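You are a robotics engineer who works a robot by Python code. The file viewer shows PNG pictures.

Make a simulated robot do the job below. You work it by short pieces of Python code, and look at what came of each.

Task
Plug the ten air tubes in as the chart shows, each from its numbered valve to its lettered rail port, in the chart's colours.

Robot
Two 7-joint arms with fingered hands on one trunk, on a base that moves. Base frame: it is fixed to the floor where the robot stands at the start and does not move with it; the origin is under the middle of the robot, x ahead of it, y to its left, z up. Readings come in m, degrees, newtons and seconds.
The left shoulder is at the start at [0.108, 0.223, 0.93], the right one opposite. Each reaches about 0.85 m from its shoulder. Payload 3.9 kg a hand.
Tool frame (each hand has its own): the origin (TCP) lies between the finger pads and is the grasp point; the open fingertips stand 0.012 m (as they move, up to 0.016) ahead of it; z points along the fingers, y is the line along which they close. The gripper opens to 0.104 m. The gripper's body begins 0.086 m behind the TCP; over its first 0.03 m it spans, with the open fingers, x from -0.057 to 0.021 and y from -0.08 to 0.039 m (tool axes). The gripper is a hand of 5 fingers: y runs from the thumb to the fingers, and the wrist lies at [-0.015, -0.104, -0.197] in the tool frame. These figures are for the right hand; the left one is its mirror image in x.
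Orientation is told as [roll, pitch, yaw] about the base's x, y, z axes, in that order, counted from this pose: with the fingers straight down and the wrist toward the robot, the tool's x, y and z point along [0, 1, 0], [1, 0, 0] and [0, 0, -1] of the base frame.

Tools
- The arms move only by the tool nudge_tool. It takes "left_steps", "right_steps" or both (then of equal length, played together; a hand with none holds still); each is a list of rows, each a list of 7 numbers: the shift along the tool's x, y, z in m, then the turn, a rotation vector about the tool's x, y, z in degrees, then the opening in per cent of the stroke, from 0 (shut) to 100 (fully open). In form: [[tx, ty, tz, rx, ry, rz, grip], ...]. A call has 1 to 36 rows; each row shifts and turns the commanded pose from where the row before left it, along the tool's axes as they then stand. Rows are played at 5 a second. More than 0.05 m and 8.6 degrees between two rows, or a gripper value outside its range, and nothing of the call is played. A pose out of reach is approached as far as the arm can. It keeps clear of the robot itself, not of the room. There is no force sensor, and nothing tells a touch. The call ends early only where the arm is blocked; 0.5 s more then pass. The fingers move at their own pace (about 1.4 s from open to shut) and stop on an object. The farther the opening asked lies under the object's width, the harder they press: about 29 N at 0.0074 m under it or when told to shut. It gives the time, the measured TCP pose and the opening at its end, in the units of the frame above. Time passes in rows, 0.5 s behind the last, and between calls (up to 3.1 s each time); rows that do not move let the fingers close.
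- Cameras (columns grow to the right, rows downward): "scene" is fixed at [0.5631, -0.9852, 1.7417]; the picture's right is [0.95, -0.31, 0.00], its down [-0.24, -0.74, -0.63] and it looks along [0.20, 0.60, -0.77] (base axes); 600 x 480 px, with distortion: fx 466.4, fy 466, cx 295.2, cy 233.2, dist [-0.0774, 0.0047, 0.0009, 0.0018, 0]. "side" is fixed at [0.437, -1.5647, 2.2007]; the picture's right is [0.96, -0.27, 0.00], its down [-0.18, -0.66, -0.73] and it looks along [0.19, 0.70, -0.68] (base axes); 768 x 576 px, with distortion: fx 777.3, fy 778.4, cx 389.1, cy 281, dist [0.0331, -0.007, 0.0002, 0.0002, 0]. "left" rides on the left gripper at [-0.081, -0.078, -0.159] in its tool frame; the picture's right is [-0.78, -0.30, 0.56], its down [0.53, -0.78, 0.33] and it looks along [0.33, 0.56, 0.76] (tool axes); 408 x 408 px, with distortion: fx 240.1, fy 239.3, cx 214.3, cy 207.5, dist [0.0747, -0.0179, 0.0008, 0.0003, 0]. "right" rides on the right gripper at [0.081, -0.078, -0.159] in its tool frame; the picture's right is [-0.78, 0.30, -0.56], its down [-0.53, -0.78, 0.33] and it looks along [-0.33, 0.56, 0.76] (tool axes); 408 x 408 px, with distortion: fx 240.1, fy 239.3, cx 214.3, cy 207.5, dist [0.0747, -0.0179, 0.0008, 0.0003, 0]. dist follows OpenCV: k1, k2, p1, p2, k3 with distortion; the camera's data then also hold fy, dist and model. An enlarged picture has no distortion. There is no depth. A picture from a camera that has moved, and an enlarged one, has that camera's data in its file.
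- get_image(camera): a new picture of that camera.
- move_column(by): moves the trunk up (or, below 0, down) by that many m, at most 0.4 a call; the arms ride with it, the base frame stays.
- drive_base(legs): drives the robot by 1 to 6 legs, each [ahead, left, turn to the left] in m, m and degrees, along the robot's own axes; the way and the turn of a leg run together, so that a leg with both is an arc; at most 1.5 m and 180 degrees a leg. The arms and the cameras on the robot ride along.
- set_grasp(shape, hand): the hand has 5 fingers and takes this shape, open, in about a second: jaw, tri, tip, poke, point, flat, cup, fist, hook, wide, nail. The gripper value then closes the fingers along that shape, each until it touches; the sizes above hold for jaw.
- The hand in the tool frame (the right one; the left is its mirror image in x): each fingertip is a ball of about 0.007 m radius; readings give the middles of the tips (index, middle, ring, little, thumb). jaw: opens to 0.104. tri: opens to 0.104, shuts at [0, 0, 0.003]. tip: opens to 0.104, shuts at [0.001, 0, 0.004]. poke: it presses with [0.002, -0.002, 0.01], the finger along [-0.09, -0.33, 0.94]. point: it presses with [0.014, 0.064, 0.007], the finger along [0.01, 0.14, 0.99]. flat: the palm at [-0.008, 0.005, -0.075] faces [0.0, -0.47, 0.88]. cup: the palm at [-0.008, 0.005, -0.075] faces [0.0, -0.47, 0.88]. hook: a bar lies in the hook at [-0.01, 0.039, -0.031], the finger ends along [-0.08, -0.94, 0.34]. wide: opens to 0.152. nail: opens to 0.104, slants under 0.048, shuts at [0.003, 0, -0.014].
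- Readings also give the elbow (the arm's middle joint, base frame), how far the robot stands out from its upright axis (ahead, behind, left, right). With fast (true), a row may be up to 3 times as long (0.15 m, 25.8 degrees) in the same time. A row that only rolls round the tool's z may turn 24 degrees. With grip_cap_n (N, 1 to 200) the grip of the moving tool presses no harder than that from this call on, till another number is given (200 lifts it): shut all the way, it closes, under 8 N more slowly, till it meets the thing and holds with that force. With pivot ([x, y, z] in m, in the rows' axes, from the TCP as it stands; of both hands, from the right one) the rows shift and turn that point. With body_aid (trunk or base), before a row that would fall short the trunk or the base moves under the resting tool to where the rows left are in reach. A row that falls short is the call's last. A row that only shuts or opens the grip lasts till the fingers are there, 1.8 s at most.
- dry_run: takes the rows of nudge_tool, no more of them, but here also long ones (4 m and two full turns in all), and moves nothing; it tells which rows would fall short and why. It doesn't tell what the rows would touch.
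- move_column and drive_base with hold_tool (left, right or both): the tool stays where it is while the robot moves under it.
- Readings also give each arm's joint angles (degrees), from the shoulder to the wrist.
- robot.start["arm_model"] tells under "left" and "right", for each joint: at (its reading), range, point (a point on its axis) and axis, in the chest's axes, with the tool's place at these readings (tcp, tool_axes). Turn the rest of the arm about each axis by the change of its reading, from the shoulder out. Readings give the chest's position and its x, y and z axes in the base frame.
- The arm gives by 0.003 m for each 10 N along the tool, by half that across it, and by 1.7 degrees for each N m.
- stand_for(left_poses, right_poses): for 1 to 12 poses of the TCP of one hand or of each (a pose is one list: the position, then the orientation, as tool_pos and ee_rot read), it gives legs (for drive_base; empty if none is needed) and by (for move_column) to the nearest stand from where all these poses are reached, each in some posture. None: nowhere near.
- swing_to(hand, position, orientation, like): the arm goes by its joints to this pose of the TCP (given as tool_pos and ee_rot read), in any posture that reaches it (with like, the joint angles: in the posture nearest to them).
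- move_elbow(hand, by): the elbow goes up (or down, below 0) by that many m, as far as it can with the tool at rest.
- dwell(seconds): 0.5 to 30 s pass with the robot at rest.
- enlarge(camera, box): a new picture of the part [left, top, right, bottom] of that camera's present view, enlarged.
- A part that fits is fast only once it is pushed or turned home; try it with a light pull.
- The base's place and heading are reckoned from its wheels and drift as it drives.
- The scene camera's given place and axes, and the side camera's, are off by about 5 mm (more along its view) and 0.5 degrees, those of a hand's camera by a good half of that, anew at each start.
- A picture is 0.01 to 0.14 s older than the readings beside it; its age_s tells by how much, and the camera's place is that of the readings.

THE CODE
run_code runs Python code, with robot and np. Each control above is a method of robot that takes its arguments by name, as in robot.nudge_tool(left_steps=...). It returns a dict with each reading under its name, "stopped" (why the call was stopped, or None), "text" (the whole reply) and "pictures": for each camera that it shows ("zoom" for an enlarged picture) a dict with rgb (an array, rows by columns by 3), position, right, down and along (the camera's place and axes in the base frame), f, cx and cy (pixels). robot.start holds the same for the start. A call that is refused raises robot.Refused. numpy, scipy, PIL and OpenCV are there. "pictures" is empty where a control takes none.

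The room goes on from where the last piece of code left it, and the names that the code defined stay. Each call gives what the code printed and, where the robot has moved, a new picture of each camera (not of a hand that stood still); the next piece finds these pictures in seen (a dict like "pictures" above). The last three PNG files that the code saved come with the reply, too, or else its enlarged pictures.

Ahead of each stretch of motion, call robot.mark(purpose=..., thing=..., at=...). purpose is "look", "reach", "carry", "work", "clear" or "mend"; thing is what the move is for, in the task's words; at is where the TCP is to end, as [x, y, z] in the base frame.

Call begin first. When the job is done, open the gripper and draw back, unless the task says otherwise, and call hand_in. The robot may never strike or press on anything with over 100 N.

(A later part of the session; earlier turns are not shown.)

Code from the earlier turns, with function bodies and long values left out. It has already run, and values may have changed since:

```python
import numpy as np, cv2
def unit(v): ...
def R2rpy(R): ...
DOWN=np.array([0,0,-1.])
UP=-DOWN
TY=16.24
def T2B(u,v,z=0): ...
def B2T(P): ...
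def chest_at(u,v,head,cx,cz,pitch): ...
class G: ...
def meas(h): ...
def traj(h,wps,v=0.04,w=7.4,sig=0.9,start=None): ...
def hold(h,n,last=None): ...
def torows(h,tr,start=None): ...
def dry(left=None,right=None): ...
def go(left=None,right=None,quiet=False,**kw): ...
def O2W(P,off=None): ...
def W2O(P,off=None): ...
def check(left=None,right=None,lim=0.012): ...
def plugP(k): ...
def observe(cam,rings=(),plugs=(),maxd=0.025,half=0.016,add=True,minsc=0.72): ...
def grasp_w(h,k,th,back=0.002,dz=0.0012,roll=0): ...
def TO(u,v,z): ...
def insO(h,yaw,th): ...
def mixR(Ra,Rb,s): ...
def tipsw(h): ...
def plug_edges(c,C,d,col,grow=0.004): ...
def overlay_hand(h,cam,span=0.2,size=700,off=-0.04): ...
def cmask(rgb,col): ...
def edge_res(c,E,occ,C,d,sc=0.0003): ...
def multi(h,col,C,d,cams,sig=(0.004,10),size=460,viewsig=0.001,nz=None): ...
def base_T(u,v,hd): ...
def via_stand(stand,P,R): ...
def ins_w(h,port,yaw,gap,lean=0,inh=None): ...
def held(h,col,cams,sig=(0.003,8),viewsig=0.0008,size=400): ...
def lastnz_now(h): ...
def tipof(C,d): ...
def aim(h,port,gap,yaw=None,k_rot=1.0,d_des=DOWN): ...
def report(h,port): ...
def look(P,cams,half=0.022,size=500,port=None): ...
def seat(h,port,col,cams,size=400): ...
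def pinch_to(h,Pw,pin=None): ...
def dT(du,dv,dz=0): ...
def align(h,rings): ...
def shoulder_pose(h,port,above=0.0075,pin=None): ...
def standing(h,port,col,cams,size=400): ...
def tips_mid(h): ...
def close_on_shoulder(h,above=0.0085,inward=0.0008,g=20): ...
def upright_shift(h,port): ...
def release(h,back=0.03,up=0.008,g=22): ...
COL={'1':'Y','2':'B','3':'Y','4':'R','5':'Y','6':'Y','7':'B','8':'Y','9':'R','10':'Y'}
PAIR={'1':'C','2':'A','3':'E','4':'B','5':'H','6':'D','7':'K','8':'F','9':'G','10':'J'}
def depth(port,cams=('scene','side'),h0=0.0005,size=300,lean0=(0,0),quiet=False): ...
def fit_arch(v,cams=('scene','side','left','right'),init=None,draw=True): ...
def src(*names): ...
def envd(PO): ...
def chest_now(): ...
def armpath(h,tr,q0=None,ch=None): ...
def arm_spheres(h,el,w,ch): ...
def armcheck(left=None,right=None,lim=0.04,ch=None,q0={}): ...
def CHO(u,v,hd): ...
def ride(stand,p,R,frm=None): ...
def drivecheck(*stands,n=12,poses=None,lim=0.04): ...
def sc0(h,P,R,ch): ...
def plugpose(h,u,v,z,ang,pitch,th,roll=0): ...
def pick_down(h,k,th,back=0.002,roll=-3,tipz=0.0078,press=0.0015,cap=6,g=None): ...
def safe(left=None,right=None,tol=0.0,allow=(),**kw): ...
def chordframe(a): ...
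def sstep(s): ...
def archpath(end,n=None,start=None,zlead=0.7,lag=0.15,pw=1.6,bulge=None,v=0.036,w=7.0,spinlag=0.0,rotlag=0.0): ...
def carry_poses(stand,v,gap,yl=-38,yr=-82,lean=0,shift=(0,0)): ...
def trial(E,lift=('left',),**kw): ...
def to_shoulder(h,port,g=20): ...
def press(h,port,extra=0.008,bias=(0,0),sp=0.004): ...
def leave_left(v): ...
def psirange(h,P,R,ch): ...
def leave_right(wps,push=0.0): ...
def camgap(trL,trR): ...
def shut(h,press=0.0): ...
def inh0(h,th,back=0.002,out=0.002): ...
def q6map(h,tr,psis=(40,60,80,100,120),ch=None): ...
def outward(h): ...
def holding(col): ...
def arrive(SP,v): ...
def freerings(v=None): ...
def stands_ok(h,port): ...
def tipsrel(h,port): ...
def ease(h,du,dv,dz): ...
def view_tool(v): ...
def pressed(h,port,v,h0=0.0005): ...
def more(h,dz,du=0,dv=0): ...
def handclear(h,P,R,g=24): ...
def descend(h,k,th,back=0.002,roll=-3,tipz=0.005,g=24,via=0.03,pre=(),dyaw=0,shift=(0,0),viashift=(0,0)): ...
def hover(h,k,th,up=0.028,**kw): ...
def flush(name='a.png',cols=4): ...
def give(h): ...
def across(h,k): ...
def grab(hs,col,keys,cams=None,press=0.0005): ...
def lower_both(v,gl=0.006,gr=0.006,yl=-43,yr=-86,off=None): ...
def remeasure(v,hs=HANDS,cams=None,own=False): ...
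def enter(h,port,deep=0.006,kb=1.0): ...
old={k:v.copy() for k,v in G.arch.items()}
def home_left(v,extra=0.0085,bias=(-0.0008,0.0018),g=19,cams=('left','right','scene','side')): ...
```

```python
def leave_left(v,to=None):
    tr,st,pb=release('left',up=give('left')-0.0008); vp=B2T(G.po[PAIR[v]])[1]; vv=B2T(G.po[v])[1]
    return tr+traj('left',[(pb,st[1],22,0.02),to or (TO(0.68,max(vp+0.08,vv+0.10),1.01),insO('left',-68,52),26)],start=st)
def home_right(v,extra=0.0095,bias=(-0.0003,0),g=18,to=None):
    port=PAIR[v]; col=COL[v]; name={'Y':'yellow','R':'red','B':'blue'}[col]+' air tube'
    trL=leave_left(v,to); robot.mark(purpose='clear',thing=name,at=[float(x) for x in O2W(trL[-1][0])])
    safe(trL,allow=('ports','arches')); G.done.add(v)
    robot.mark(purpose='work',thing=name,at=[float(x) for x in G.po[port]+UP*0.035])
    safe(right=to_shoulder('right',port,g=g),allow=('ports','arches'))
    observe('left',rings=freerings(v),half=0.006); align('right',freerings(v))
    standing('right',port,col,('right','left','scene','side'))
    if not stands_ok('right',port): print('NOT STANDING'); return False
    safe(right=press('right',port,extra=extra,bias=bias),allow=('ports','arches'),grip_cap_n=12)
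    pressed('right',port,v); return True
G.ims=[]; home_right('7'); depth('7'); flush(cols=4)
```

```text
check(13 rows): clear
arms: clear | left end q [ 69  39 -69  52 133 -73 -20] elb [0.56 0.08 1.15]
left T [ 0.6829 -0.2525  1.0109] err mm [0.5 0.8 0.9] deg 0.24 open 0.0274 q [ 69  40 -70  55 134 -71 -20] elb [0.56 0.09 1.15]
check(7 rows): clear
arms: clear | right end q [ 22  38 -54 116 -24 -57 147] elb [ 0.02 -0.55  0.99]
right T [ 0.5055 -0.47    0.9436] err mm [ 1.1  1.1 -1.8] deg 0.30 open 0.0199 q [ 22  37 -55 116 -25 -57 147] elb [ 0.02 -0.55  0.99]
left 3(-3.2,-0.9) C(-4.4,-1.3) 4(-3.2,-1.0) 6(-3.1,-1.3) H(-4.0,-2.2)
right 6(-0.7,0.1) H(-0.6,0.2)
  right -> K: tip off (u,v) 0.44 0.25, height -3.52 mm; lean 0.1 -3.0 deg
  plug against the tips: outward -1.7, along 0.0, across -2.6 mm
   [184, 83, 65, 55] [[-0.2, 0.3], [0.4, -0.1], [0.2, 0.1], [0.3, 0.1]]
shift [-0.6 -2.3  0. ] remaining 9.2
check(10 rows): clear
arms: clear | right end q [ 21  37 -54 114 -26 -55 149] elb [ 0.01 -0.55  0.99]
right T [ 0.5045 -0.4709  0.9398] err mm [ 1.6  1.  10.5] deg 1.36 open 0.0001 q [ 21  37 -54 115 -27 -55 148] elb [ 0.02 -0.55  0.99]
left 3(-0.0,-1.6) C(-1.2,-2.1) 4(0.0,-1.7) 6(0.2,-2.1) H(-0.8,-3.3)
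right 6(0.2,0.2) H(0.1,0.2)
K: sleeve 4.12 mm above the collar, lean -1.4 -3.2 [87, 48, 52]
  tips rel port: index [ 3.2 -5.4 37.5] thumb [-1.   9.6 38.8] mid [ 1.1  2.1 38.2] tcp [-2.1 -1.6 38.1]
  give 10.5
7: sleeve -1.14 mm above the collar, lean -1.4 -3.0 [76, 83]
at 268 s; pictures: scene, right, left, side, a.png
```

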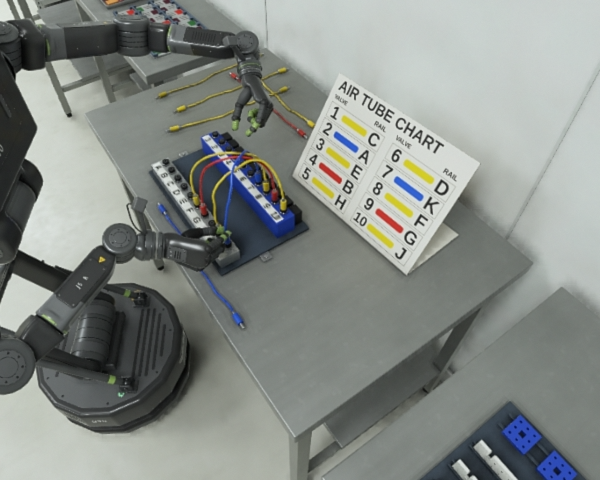

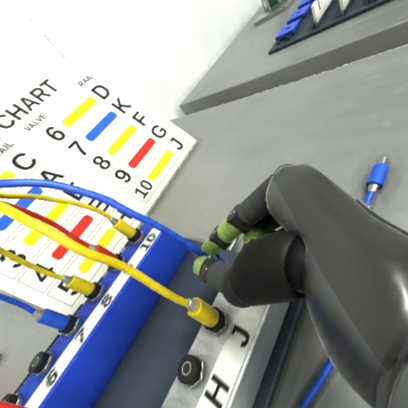

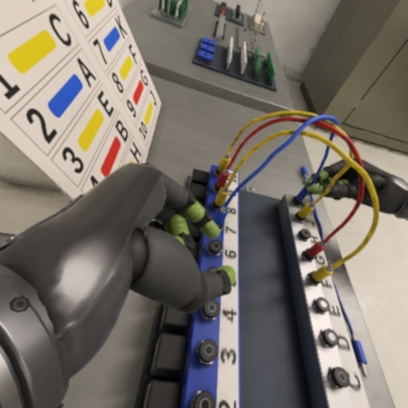

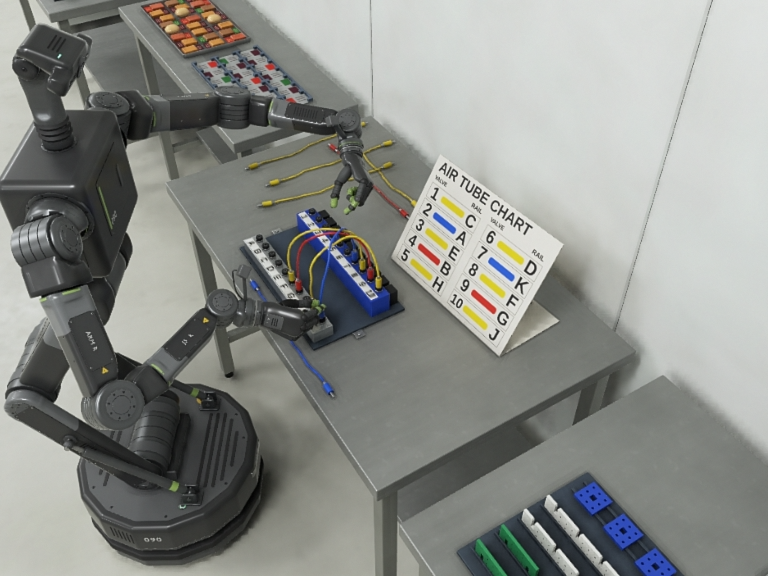

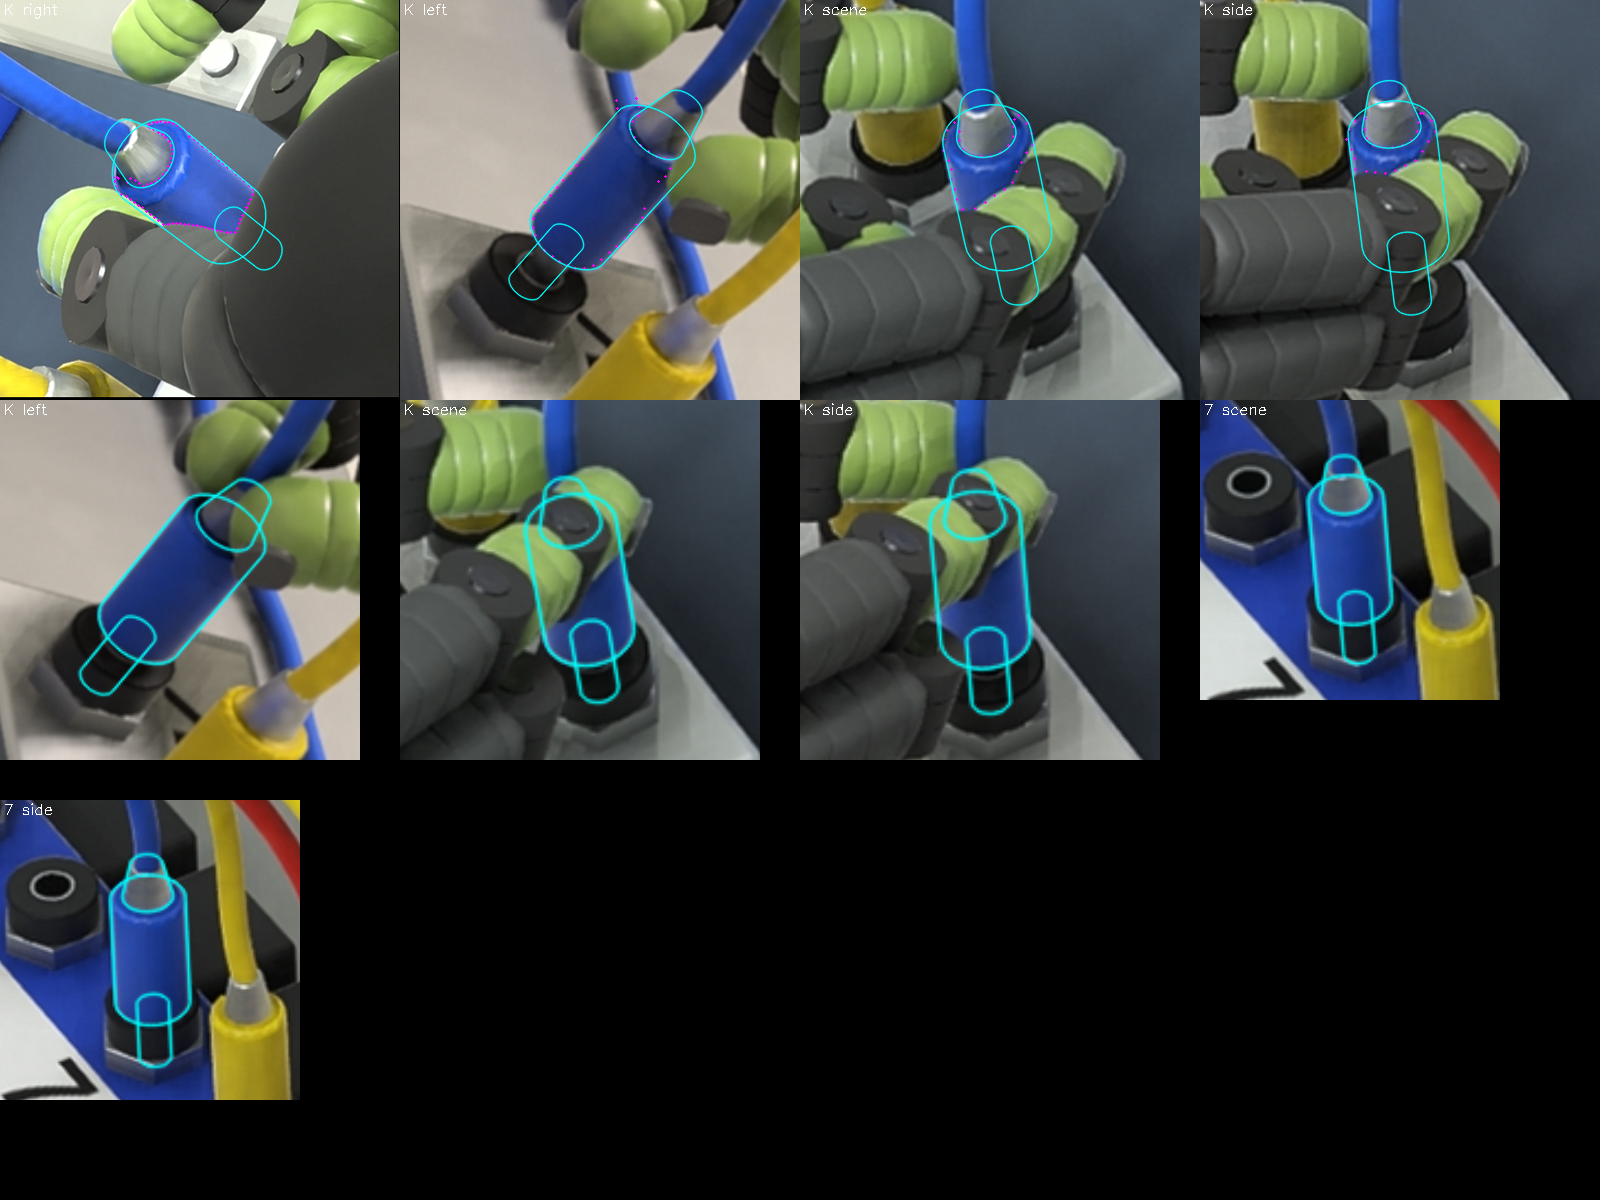

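```python
G.ims=[]; go(right=ease('right',-0.0015,-0.0018,0.0015)); pressed('right','K','7',0.001); flush()
```

```text
right T [ 0.5031 -0.4722  0.9368] err mm [1.6 1.6 9. ] deg 1.11 open 0.0001 q [ 20  37 -54 115 -27 -55 149] elb [ 0.02 -0.55  0.99]
left 3(-0.1,-1.5) C(-1.1,-1.9) 4(-0.1,-1.6) 6(0.0,-1.9) H(-0.7,-2.9)
right 6(1.7,1.4) H(0.7,0.4)
K: sleeve -0.44 mm above the collar, lean 0.5 -2.2 [82, 49, 51]
  tips rel port: index [ 1.7 -6.5 33.9] thumb [-2.6  8.5 35.2] mid [-0.5  1.  34.6] tcp [-3.7 -2.7 34.4]
  give 9.0
at 269 s; pictures: scene, right, side, a.png
```

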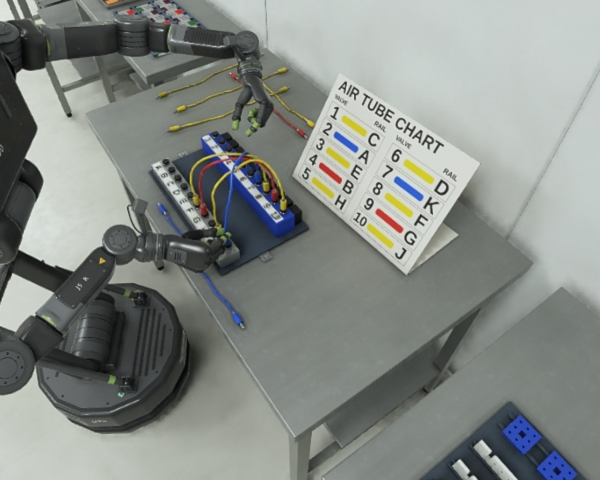

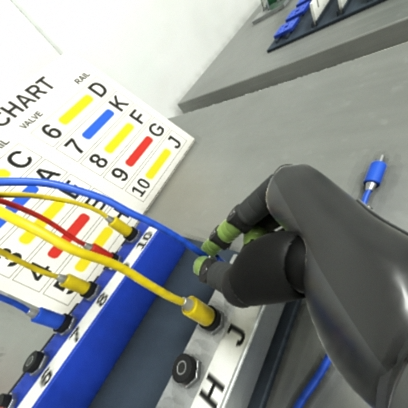

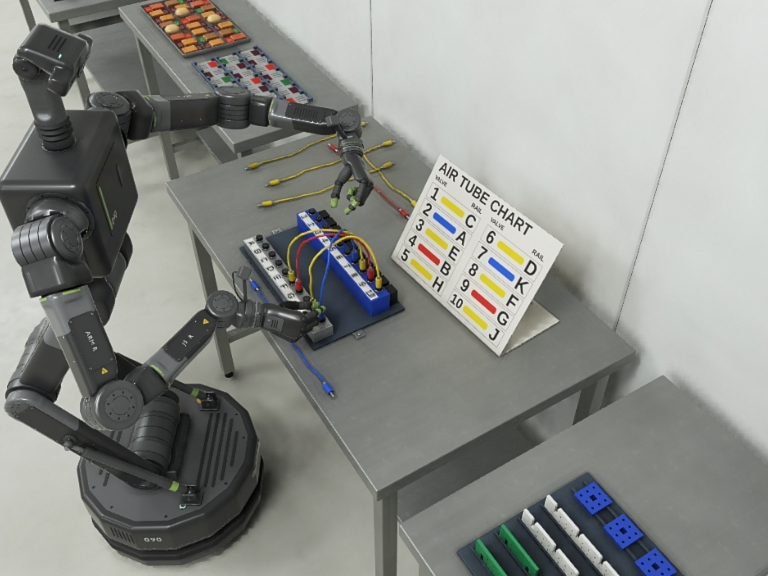

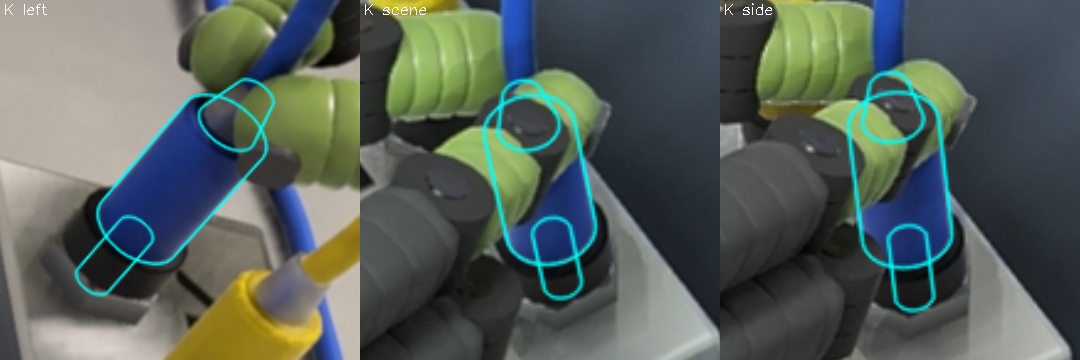

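```python
G.done.add('K'); G.ims=[]
for k in ('7','8','9','10'): depth(k,('right','left','scene','side')); depth(k)
G.ims=[]
for k in ('7','8','9','10'): look(G.po[k]+UP*0.003,('right',),half=0.014,size=400)
flush()
for k in ('10','9','8','7'): fit_arch(k,draw=False)
```

```text
7: sleeve -0.52 mm above the collar, lean -0.6 -1.0 [236, 141, 75, 83]
7: sleeve -1.13 mm above the collar, lean -1.4 -3.0 [76, 84]
8: sleeve -0.24 mm above the collar, lean -0.5 -2.3 [213, 157, 93, 94]
8: sleeve -0.90 mm above the collar, lean -1.4 -4.5 [92, 94]
9: sleeve -0.69 mm above the collar, lean -1.2 -1.9 [161, 141, 92, 95]
9: sleeve -1.23 mm above the collar, lean -2.1 -3.4 [91, 95]
10: sleeve 0.14 mm above the collar, lean -1.1 -2.7 [166, 136, 94, 97]
10: sleeve -0.48 mm above the collar, lean -2.2 -4.3 [95, 97]
arch 10 top [ 0.583 -0.433  1.068] len 0.345
arch 9 top [ 0.576 -0.407  1.07 ] len 0.345
arch 8 top [ 0.582 -0.389  1.067] len 0.345
arch 7 top [ 0.585 -0.418  1.073] len 0.347
at 269 s; pictures: a.png
```

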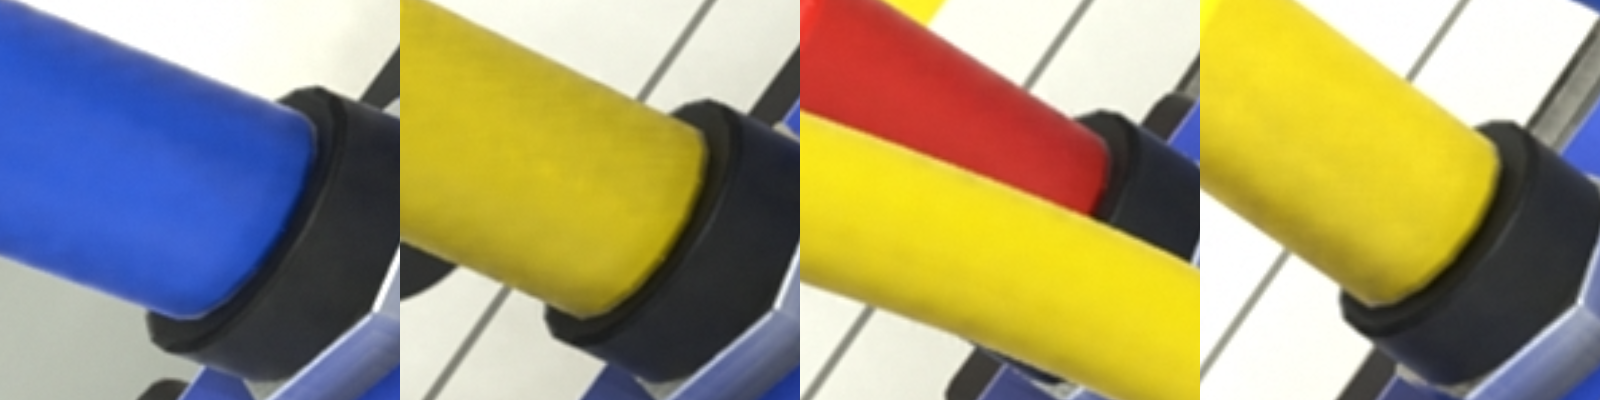

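```python
def leave_right(wps,push=0.0):
    tr,st,pb=release('right',up=give('right')-0.0008,back=0.03,g=20)
    return tr+traj('right',[(pb,st[1],20,0.02)]+wps,start=st)
R10=insO('right',-28,62); zh=unit(R10[:,2]*[1,1,0]); P10=W2O(G.po['10']+UP*(G.Ls+0.0085))-R10@np.array([0,-0.001,0.0033])
trR=leave_right([(TO(0.51,-0.56,0.965),mixR(G.cmd['right'][1],R10,0.5),20),(P10-zh*0.06+UP*0.004,R10,20),(P10-zh*0.022,R10,20,0.02)])
robot.mark(purpose='mend',thing='yellow air tube in valve 10',at=[float(x) for x in O2W(P10)])
w=check(right=trR[4:]); 
safe(right=trR,allow=('ports','arches'))
G.ims=[]
observe('left',rings=freerings(),half=0.006); align('right',freerings())
G.plug['right']=(G.po['10']+UP*G.Ls/2,DOWN); standing('right','10','Y',('right','left','scene','side')); depth('K'); flush()
```

```text
check(13 rows): right ports ttip 3.2mm@0; right arches ttip 4.8mm@0
check(17 rows): right ports ttip -4.1mm@0; right ports idip 10.6mm@0; right arches ttip 0.4mm@2
arms: clear | right end q [  81   27 -115   59   24   19  137] elb [ 0.2  -0.6   1.18]
right T [ 0.6526 -0.4887  0.9581] err mm [ 1.   1.8 -1.3] deg 0.31 open 0.0223 q [  80   28 -112   62   21   18  138] elb [ 0.21 -0.6   1.18]
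left 3(-0.2,-1.8) C(-1.2,-2.3) 4(-0.1,-2.0) 6(0.2,-2.5) H(-0.8,-3.7)
right 4(-1.4,-1.8) 5(-1.4,-1.7) 6(-1.3,-1.4)
  right -> 10: tip off (u,v) -0.11 -0.69, height -12.01 mm; lean -0.6 -2.1 deg
  plug against the tips: outward 20.5, along 0.3, across -1.9 mm
   [159, 140, 94, 80] [[-0.1, 0.1], [0.0, -0.1], [-0.0, -0.1], [0.2, 0.1]]
K: sleeve 1.62 mm above the collar, lean 1.7 -1.8 [18, 0]
at 273 s; pictures: scene, right, side, a.png
```

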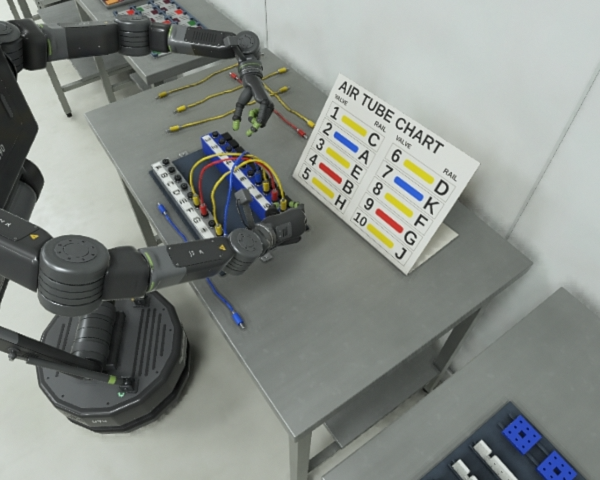

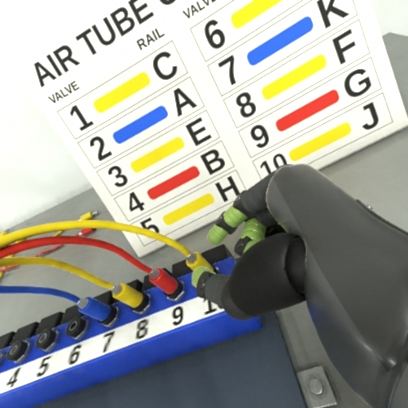

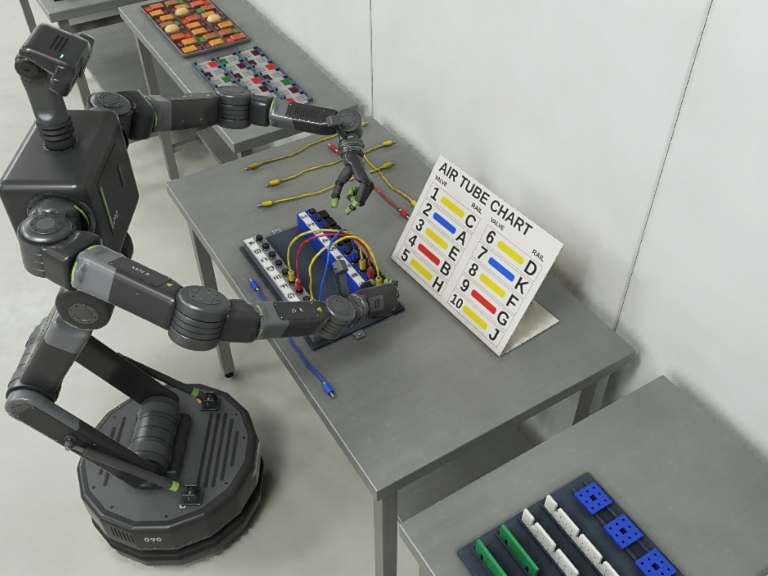

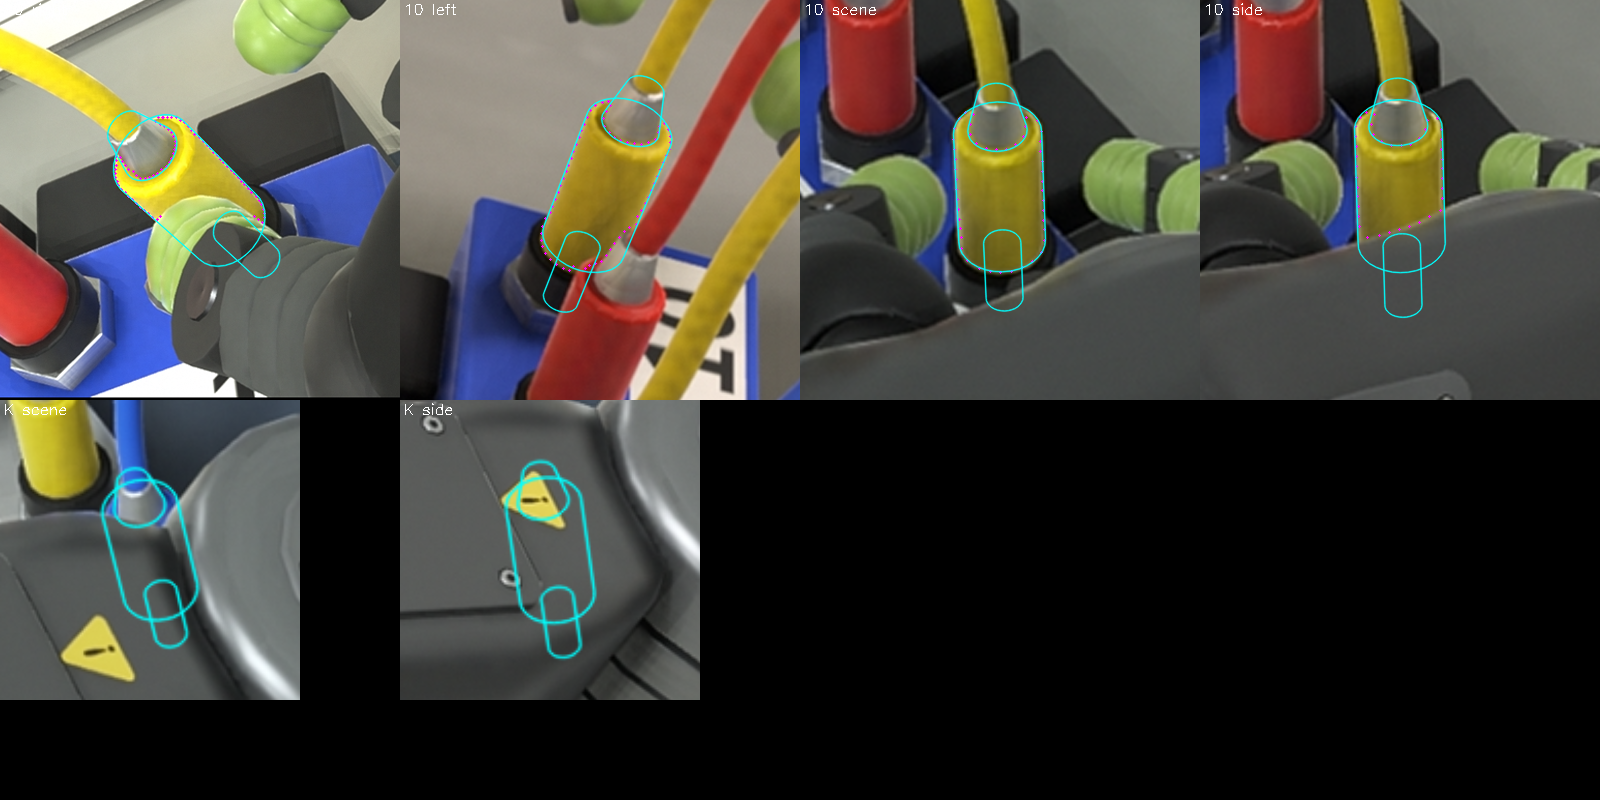

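```python
ps,R=close_on_shoulder('right'); sh=upright_shift('right','10')*0.5
trR=traj('right',[(ps,R,20,0.01)],sig=0.6)+[(ps,R,10),(ps,R,0),(ps,R,0)]+traj('right',[(ps+sh-UP*0.009,R,0,0.003)],sig=0.5,start=(ps,R,0))
safe(right=trR,allow=('ports','arches'),grip_cap_n=12)
G.ims=[]; pressed('right','10',None); flush()
```

```text
check(12 rows): right ports itip -2.7mm@11; right arches itip 1.8mm@8; right arches idip 10.6mm@11; right ports idip 7.8mm@11
arms: clear | right end q [  80   26 -113   61   25   17  135] elb [ 0.21 -0.6   1.17]
right T [ 0.664  -0.4692  0.9582] err mm [3.8 2.9 6.3] deg 0.42 open 0.0023 q [  79   26 -111   61   22   16  137] elb [ 0.21 -0.59  1.17]
left 3(-0.2,-0.8) C(-0.1,-1.1) 4(-0.1,-0.6) 6(-0.0,-0.4) H(0.2,-0.7)
right 4(0.6,0.3) 5(0.6,0.3) 6(0.6,0.3)
10: sleeve 0.24 mm above the collar, lean 0.1 0.4 [109, 43, 0]
  tips rel port: index [ 8.1 -1.1 33.4] thumb [-4.4  5.9 34.7] mid [ 1.8  2.4 34.1] tcp [ 1.9 -1.6 34.3]
  give 6.3
at 277 s; pictures: scene, right, side, a.png
```

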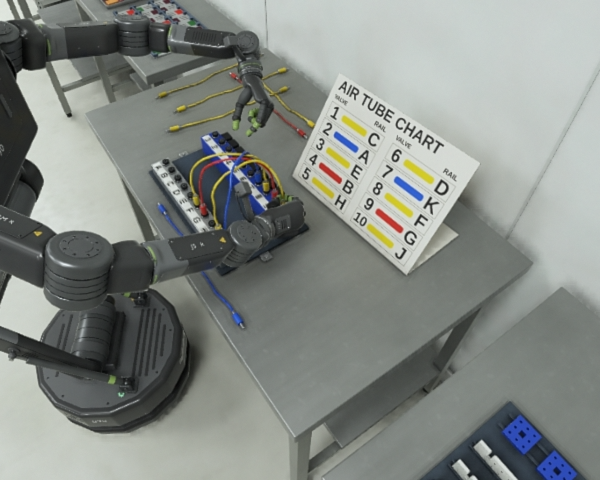

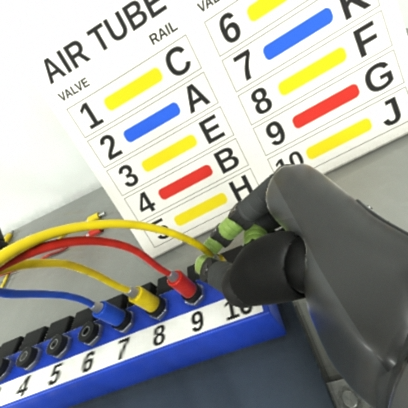

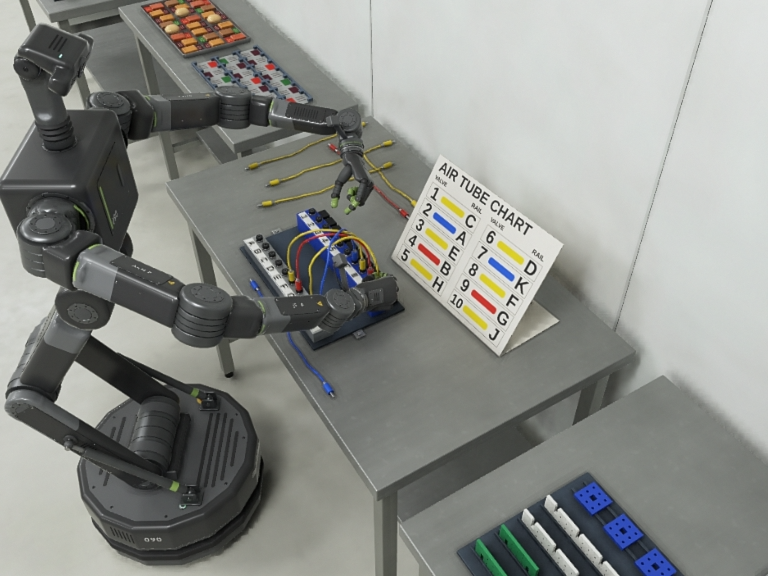

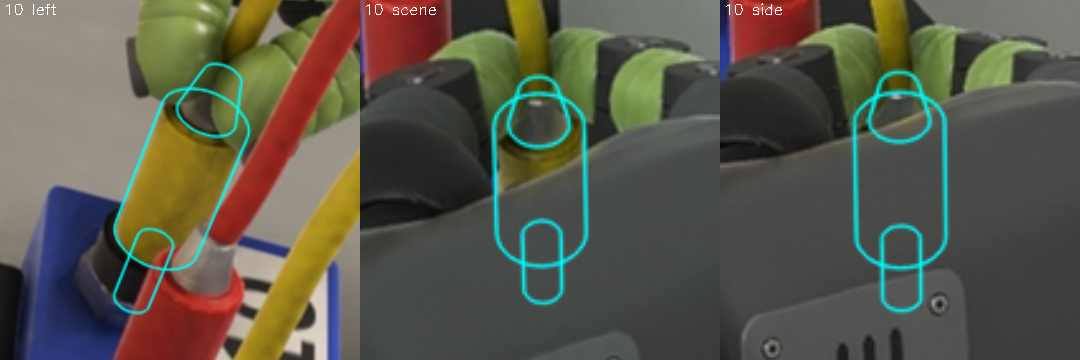

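```python
G.ims=[]; look(G.po['10']+UP*0.003,('left',),half=0.014,size=400)
go(right=ease('right',-0.0028,-0.002,0.0025)); k=G.ims[:]; G.ims=[]; pressed('right','10',None); G.ims=k; look(G.po['10']+UP*0.003,('left',),half=0.014,size=400); look(G.po['9']+UP*0.003,('left',),half=0.014,size=400); flush()
```

```text
right T [ 0.6625 -0.4697  0.9565] err mm [4.5 4.8 7.1] deg 0.53 open 0.0024 q [  79   26 -111   61   22   16  137] elb [ 0.21 -0.59  1.17]
left 3(0.3,-1.3) C(0.2,-1.7) 4(0.4,-1.2) 6(0.5,-1.0) H(0.5,-1.6)
right 4(0.4,0.0) 5(0.3,-0.2) 6(0.2,-0.2)
10: sleeve 0.11 mm above the collar, lean 0.8 0.2 [109, 46, 0]
  tips rel port: index [ 8.6  0.3 34.4] thumb [-5.9  5.3 33.9] mid [ 1.4  2.8 34.1] tcp [ 0.7 -1.9 32.8]
  give 7.1
at 278 s; pictures: scene, side, a.png
```

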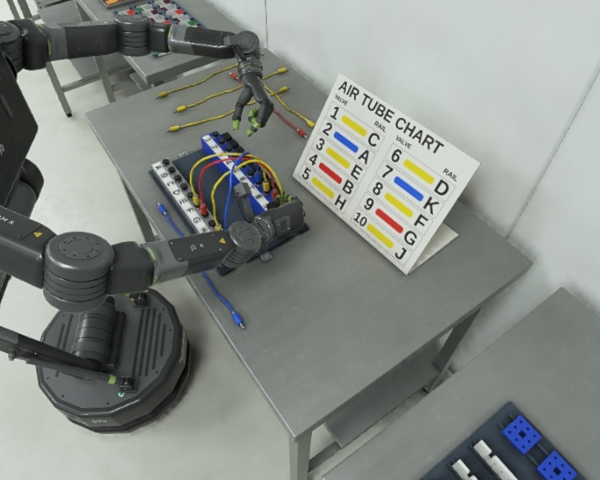

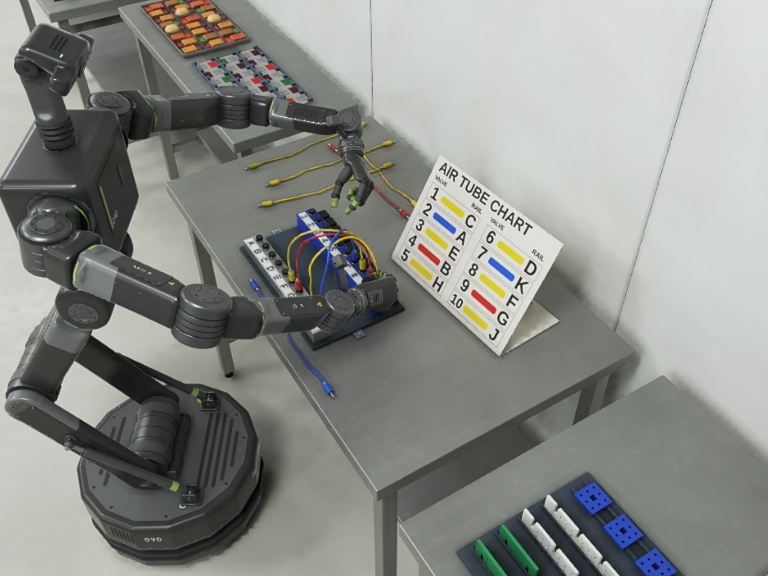

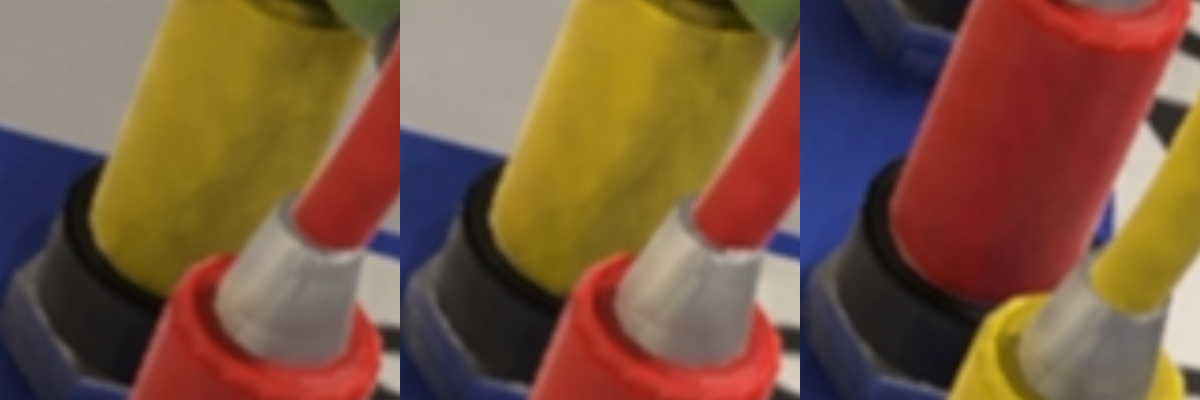

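```python
for k in ('chest position','chest axes','trunk travel left (down, up)','stands out'): print(k,robot.start.get(k),G.r.get(k))
for k in ('Y5l','Y5r','R1l','R1r','Y1n','Y1f','Y2n','Y2f','Y3n','Y3f'): print(k,B2T(plugP(k))[:2].round(4),round(np.degrees(G.PL[k][2])-TY,1))
Pr,Rr=grasp_w('right','Y5r',60,roll=-3); Pl,Rl=grasp_w('left','Y5l',56,roll=-3)
o=robot.stand_for(left_poses=[[*map(float,W2O(Pl)),*map(float,R2rpy(Rl))]],right_poses=[[*map(float,W2O(Pr)),*map(float,R2rpy(Rr))]]); print(o['text'])
for cx,cz in ((-0.027,1.238),(0.0,1.14),(0.02,1.09)):
  for st in [(0.25,0.0,0),(0.25,0.0,3),(0.25,0.05,0),(0.25,0.05,-3)]:
    ch=chest_at(*st,cx,cz,0.4); print(cz,st,[(round(float(a),2),b) for a,b in (psirange('left',Pl,Rl,ch),psirange('right',Pr,Rr,ch))])
```

```text
chest position [0.0732, -0.0009, 0.9429] [0.131, -0.0884, 1.2396]
chest axes [[0.9375, 0.0004, -0.3479], [0.0, 1.0, 0.0011], [0.3479, -0.0011, 0.9375]] [[0.9707, -0.24, -0.008], [0.24, 0.9708, -0.0011], [0.008, -0.0009, 1.0]]
trunk travel left (down, up) [-0.075, 0.316] [-0.353, 0.039]
stands out [0.667, 0.452, 0.349, 0.496] [0.68, 0.332, 0.492, 0.425]
Y5l [0.9515 0.1958] 88.5
Y5r [ 0.9507 -0.1877] -92.1
R1l [0.8921 0.1783] 95.8
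R1r [ 0.9017 -0.2049] -89.6
Y1n [0.6418 0.2201] -176.0
Y1f [1.0264 0.2465] 4.0
Y2n [0.6584 0.1124] -178.7
Y2f [1.044  0.1129] -3.7
Y3n [0.6008 0.0465] -194.7
Y3f [0.9829 0.0146] 4.4
legs: [[0.075, 0.15, 0.0], [0.0, 0.0, 30.0]]
by: -0.2
1.238 (0.25, 0.0, 0) [(0.93, (-40, 135)), (0.64, (-45, 135))]
1.238 (0.25, 0.0, 3) [(-9.0, None), (1.47, (-40, 140))]
1.238 (0.25, 0.05, 0) [(-9.0, None), (1.31, (-55, 140))]
1.238 (0.25, 0.05, -3) [(0.82, (-29, 135)), (-9.0, None)]
1.14 (0.25, 0.0, 0) [(2.5, (-14, 140)), (2.0, (29, 140))]
1.14 (0.25, 0.0, 3) [(2.14, (-10, 140)), (1.97, (45, 140))]
1.14 (0.25, 0.05, 0) [(1.99, (-5, 140)), (2.29, (-25, 140))]
1.14 (0.25, 0.05, -3) [(2.35, (-10, 140)), (2.33, (-20, 140))]
1.09 (0.25, 0.0, 0) [(2.65, (45, 140)), (1.72, (90, 140))]
1.09 (0.25, 0.0, 3) [(2.44, (40, 140)), (1.65, (100, 140))]
1.09 (0.25, 0.05, 0) [(2.26, (40, 140)), (1.97, (65, 140))]
1.09 (0.25, 0.05, -3) [(2.4, (45, 140)), (2.0, (65, 140))]
at 278 s; pictures: scene, side
```

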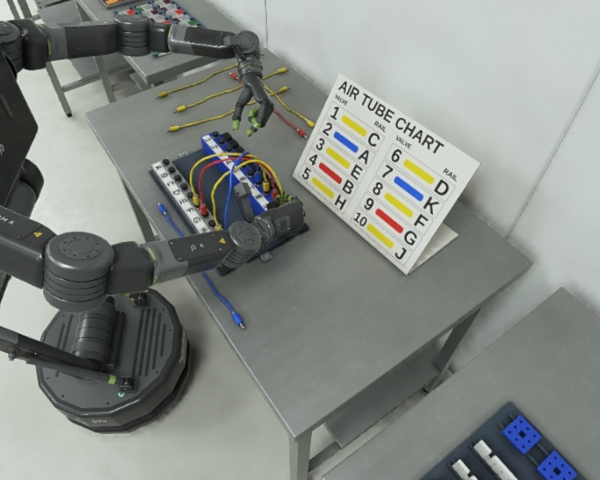

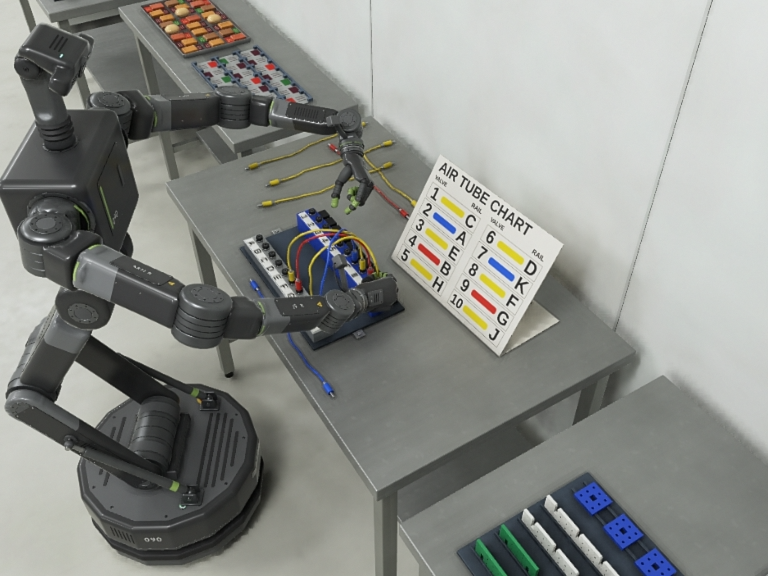

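```python
def release(h,back=0.03,up=None,g=22,k=0.88):
    p,R=G.cmd[h]; e=meas(h)[0]-p; e=np.r_[np.sign(e[:2])*np.maximum(np.abs(e[:2])-0.001,0),e[2]]; p1=p+e*k; l=-unit(R[:,2]*[1,1,0])
    tr=traj(h,[(p1,R,0,0.005)],sig=0.4)+[(p1,R,g)]
    return tr,(p1,R,g),p1+l*back+UP*0.008
S4=(0.245,0.04,0)
pr,rr=via_stand(S4,Pr+T2B(-0.13,0.03,0.275),Rr); pl,rl=via_stand(S4,Pl+T2B(-0.07,0.0,0.275),Rl)
print(B2T(O2W(pr)),B2T(O2W(pl)))
R0_=G.cmd['right'][1]
trR=leave_right([(TO(0.60,-0.56,1.0),mixR(R0_,rr,0.15),22),(TO(0.56,-0.58,1.08),mixR(R0_,rr,0.6),24),(pr,rr,24)])
R1_=G.cmd['left'][1]
trL=hold('left',3)+traj('left',[(TO(0.72,-0.26,1.08),mixR(R1_,rl,0.3),24),(pl,rl,24)])
check(trL,trR); armcheck(trL,trR); dry(trL,trR); camgap(trL,trR); drivecheck(S4,poses={'left':(pl,rl),'right':(pr,rr)}); q6map('right',trR,(60,80,100,120))
```

```text
[ 0.5204 -0.6032  1.137 ] [ 0.749  -0.3357  1.1369]
check(21 rows): right ports itip -3.3mm@0; right ports idip 7.8mm@0; right arches ttip 1.8mm@2; right arches idip 11.0mm@2; both hands cam/cam 12.4mm@20
arms: right joint margin -12@11; both arms 12@20 | left end q [ 99  15 -92  69  46 -91  40] elb [ 0.55 -0.06  1.28] | right end q [ 130   15 -138   89   80  -66   63] elb [ 0.2  -0.53  1.43]
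dry(21 rows): right hand would fall short: row 11, 12, 13, 14, 15, 16, 17, 18, 19, 20 (row 11: joint 3, 7 at its end (1 is at the shoulder); short by 0.005 m and 2.0 degrees; another posture of the arm reaches the last pose; with body_aid the robot looks for a place from which the rows are in reach)
left fingertips at the last pose, as now bent (base frame): [[0.833, -0.103, 1.134], [0.803, -0.116, 1.181], [0.8, -0.106, 1.196], [0.8, -0.1, 1.208], [0.793, -0.092, 1.133]]
right fingertips at the last pose, as now bent (base frame): [[0.678, -0.42, 1.131], [0.673, -0.397, 1.192], [0.667, -0.407, 1.205], [0.663, -0.414, 1.215], [0.664, -0.416, 1.133]]
[191, 189, 188, 188, 194, 212, 240, 272, 295, 302, 271, 220, 171, 124, 82, 47, 25, 16, 13, 12, 12]
drive: clear
60  105/ -30  104/ -30  104/ -30  101/ -33   82/ -44   66/ -57   55/ -72   46/ -86   37/ -98   26/-108   22/-111
80  132/ -20  131/ -20  131/ -21  125/ -23   97/ -32   77/ -45   66/ -59   59/ -74   51/ -88   43/-100   39/-103
100  179/ -16  178/ -16  177/ -16  167/ -17  122/ -20   90/ -31   77/ -46   70/ -61   64/ -76   57/ -88   55/ -92
120 -134/ -20 -135/ -20 -135/ -20 -143/ -19  173/ -13  110/ -18   90/ -32   82/ -48   76/ -62   70/ -75   68/ -80
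at 278 s; pictures: scene, side
```

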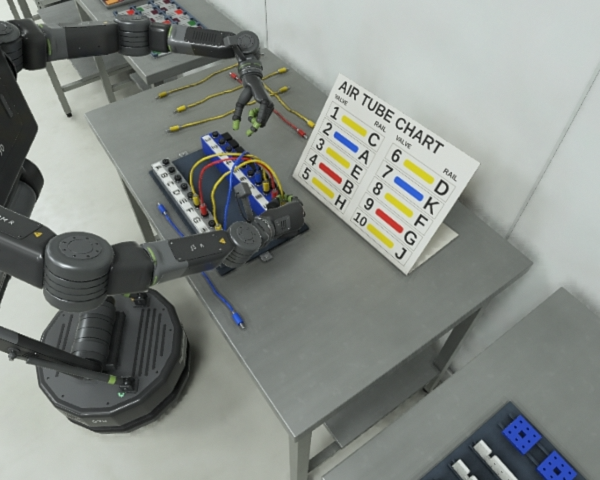

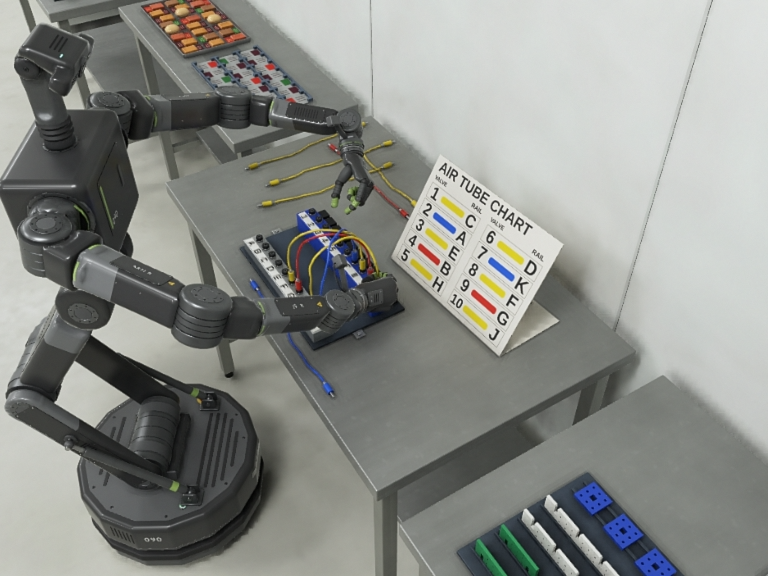

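```python
pr,rr=via_stand(S4,Pr+T2B(-0.15,0.0,0.275),Rr); pl,rl=via_stand(S4,Pl+T2B(-0.07,0.02,0.275),Rl)
rr2=mixR(insO('right',-70,55),rr,0.7)
trL=hold('left',3)+traj('left',[(TO(0.72,-0.25,1.08),mixR(R1_,rl,0.3),24),(pl,rl,24)])
cands={}
for name,wps in {
 'a':[(TO(0.58,-0.56,0.985),insO('right',-42,62),22),(TO(0.52,-0.58,1.03),insO('right',-65,55),24),(pr,rr2,24)],
 'b':[(TO(0.58,-0.56,0.985),insO('right',-45,58),22),(TO(0.53,-0.58,1.06),insO('right',-60,45),24),(pr,rr2,24)],
 'c':[(TO(0.57,-0.56,0.97),insO('right',-45,65),22),(TO(0.50,-0.57,1.0),insO('right',-72,62),24),(pr,rr2,24)]}.items():
    tr=leave_right(wps); cands[name]=tr; print(name,len(tr)); check(trL,tr); armcheck(trL,tr); print(robot.dry_run(right_steps=torows('right',tr))['text'][:170])
```

```text
a 22
check(22 rows): right ports itip -3.3mm@0; right ports idip 7.8mm@0; right arches ttip 1.8mm@2; right arches idip 11.0mm@2
arms: clear | left end q [ 99  18 -92  71  46 -90  39] elb [ 0.56 -0.04  1.28] | right end q [105  45 -95 102  57 -82  71] elb [ 0.11 -0.65  1.3 ]
every row is in reach
right fingertips at the last pose, as now bent (base frame): [[0.653, -0.444, 1.133], [0.634, -0.443, 1.195], [0.624, -0.456, 1.202], [0.617, -0.465
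b 21
check(21 rows): right ports itip -3.3mm@0; right ports idip 7.8mm@0; right arches ttip 1.8mm@2; right arches idip 11.0mm@2
arms: clear | left end q [ 99  18 -92  71  46 -90  39] elb [ 0.56 -0.04  1.28] | right end q [ 115   43 -108  102   62  -75   75] elb [ 0.11 -0.64  1.34]
every row is in reach
right fingertips at the last pose, as now bent (base frame): [[0.653, -0.444, 1.133], [0.634, -0.442, 1.195], [0.624, -0.456, 1.202], [0.616, -0.465
c 24
check(24 rows): right ports itip -3.3mm@0; right ports idip 7.8mm@0; right arches ttip 1.8mm@2; right arches idip 11.0mm@2
arms: clear | left end q [ 99  18 -92  71  46 -90  39] elb [ 0.56 -0.04  1.28] | right end q [ 96  44 -83 102  53 -87  67] elb [ 0.12 -0.65  1.27]
every row is in reach
right fingertips at the last pose, as now bent (base frame): [[0.653, -0.444, 1.133], [0.634, -0.443, 1.195], [0.624, -0.456, 1.202], [0.617, -0.465
at 278 s; pictures: scene, side
```

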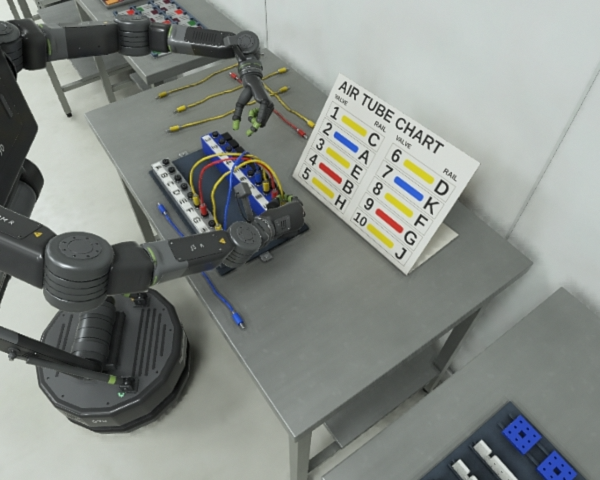

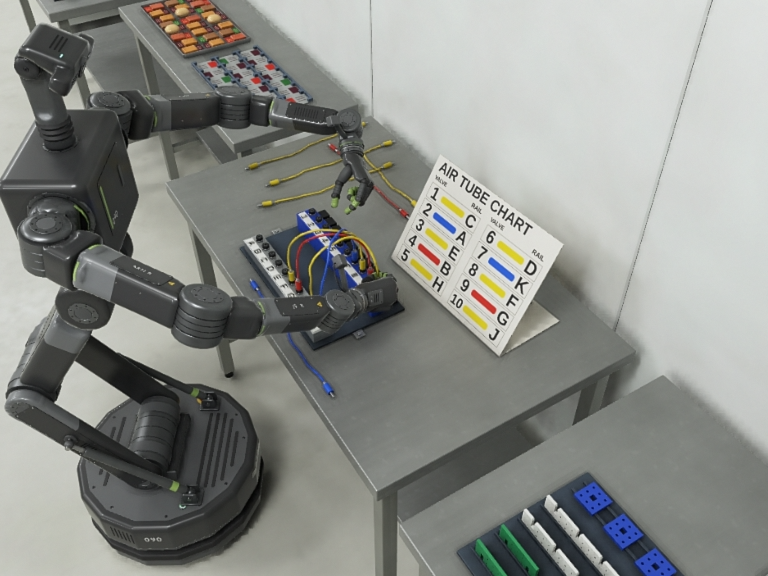

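```python
robot.mark(purpose='clear',thing='yellow air tube in valve 10',at=[float(x) for x in O2W(pr)])
safe(trL,cands['a'],allow=('ports','arches'))
G.ims=[]
for k in ('10','9','K','J'): depth(k)
flush(); drivecheck(S4)
```

```text
check(22 rows): right ports itip -3.3mm@0; right ports idip 7.8mm@0; right arches ttip 1.8mm@2; right arches idip 11.0mm@2
arms: clear | left end q [ 99  18 -92  71  46 -90  39] elb [ 0.56 -0.04  1.28] | right end q [105  45 -95 102  57 -82  71] elb [ 0.11 -0.65  1.3 ]
left T [ 0.7613 -0.3055  1.1366] err mm [-0.7  0.4 -0.2] deg 0.33 open 0.0248 q [ 107   18 -107   73   58  -82   46] elb [ 0.55 -0.03  1.33]
right T [ 0.4953 -0.6084  1.1355] err mm [ 0.8  1.4 -1.5] deg 0.15 open 0.021 q [ 109   44 -101  103   59  -79   74] elb [ 0.12 -0.64  1.32]
10: sleeve -1.29 mm above the collar, lean -2.2 -2.7 [95, 96]
9: sleeve -1.22 mm above the collar, lean -2.0 -3.1 [90, 95]
K: sleeve -0.84 mm above the collar, lean 0.1 -4.3 [97, 97]
J: sleeve -1.12 mm above the collar, lean 0.5 -2.9 [93, 94]
drive: clear
at 284 s; pictures: scene, right, left, side, a.png
```

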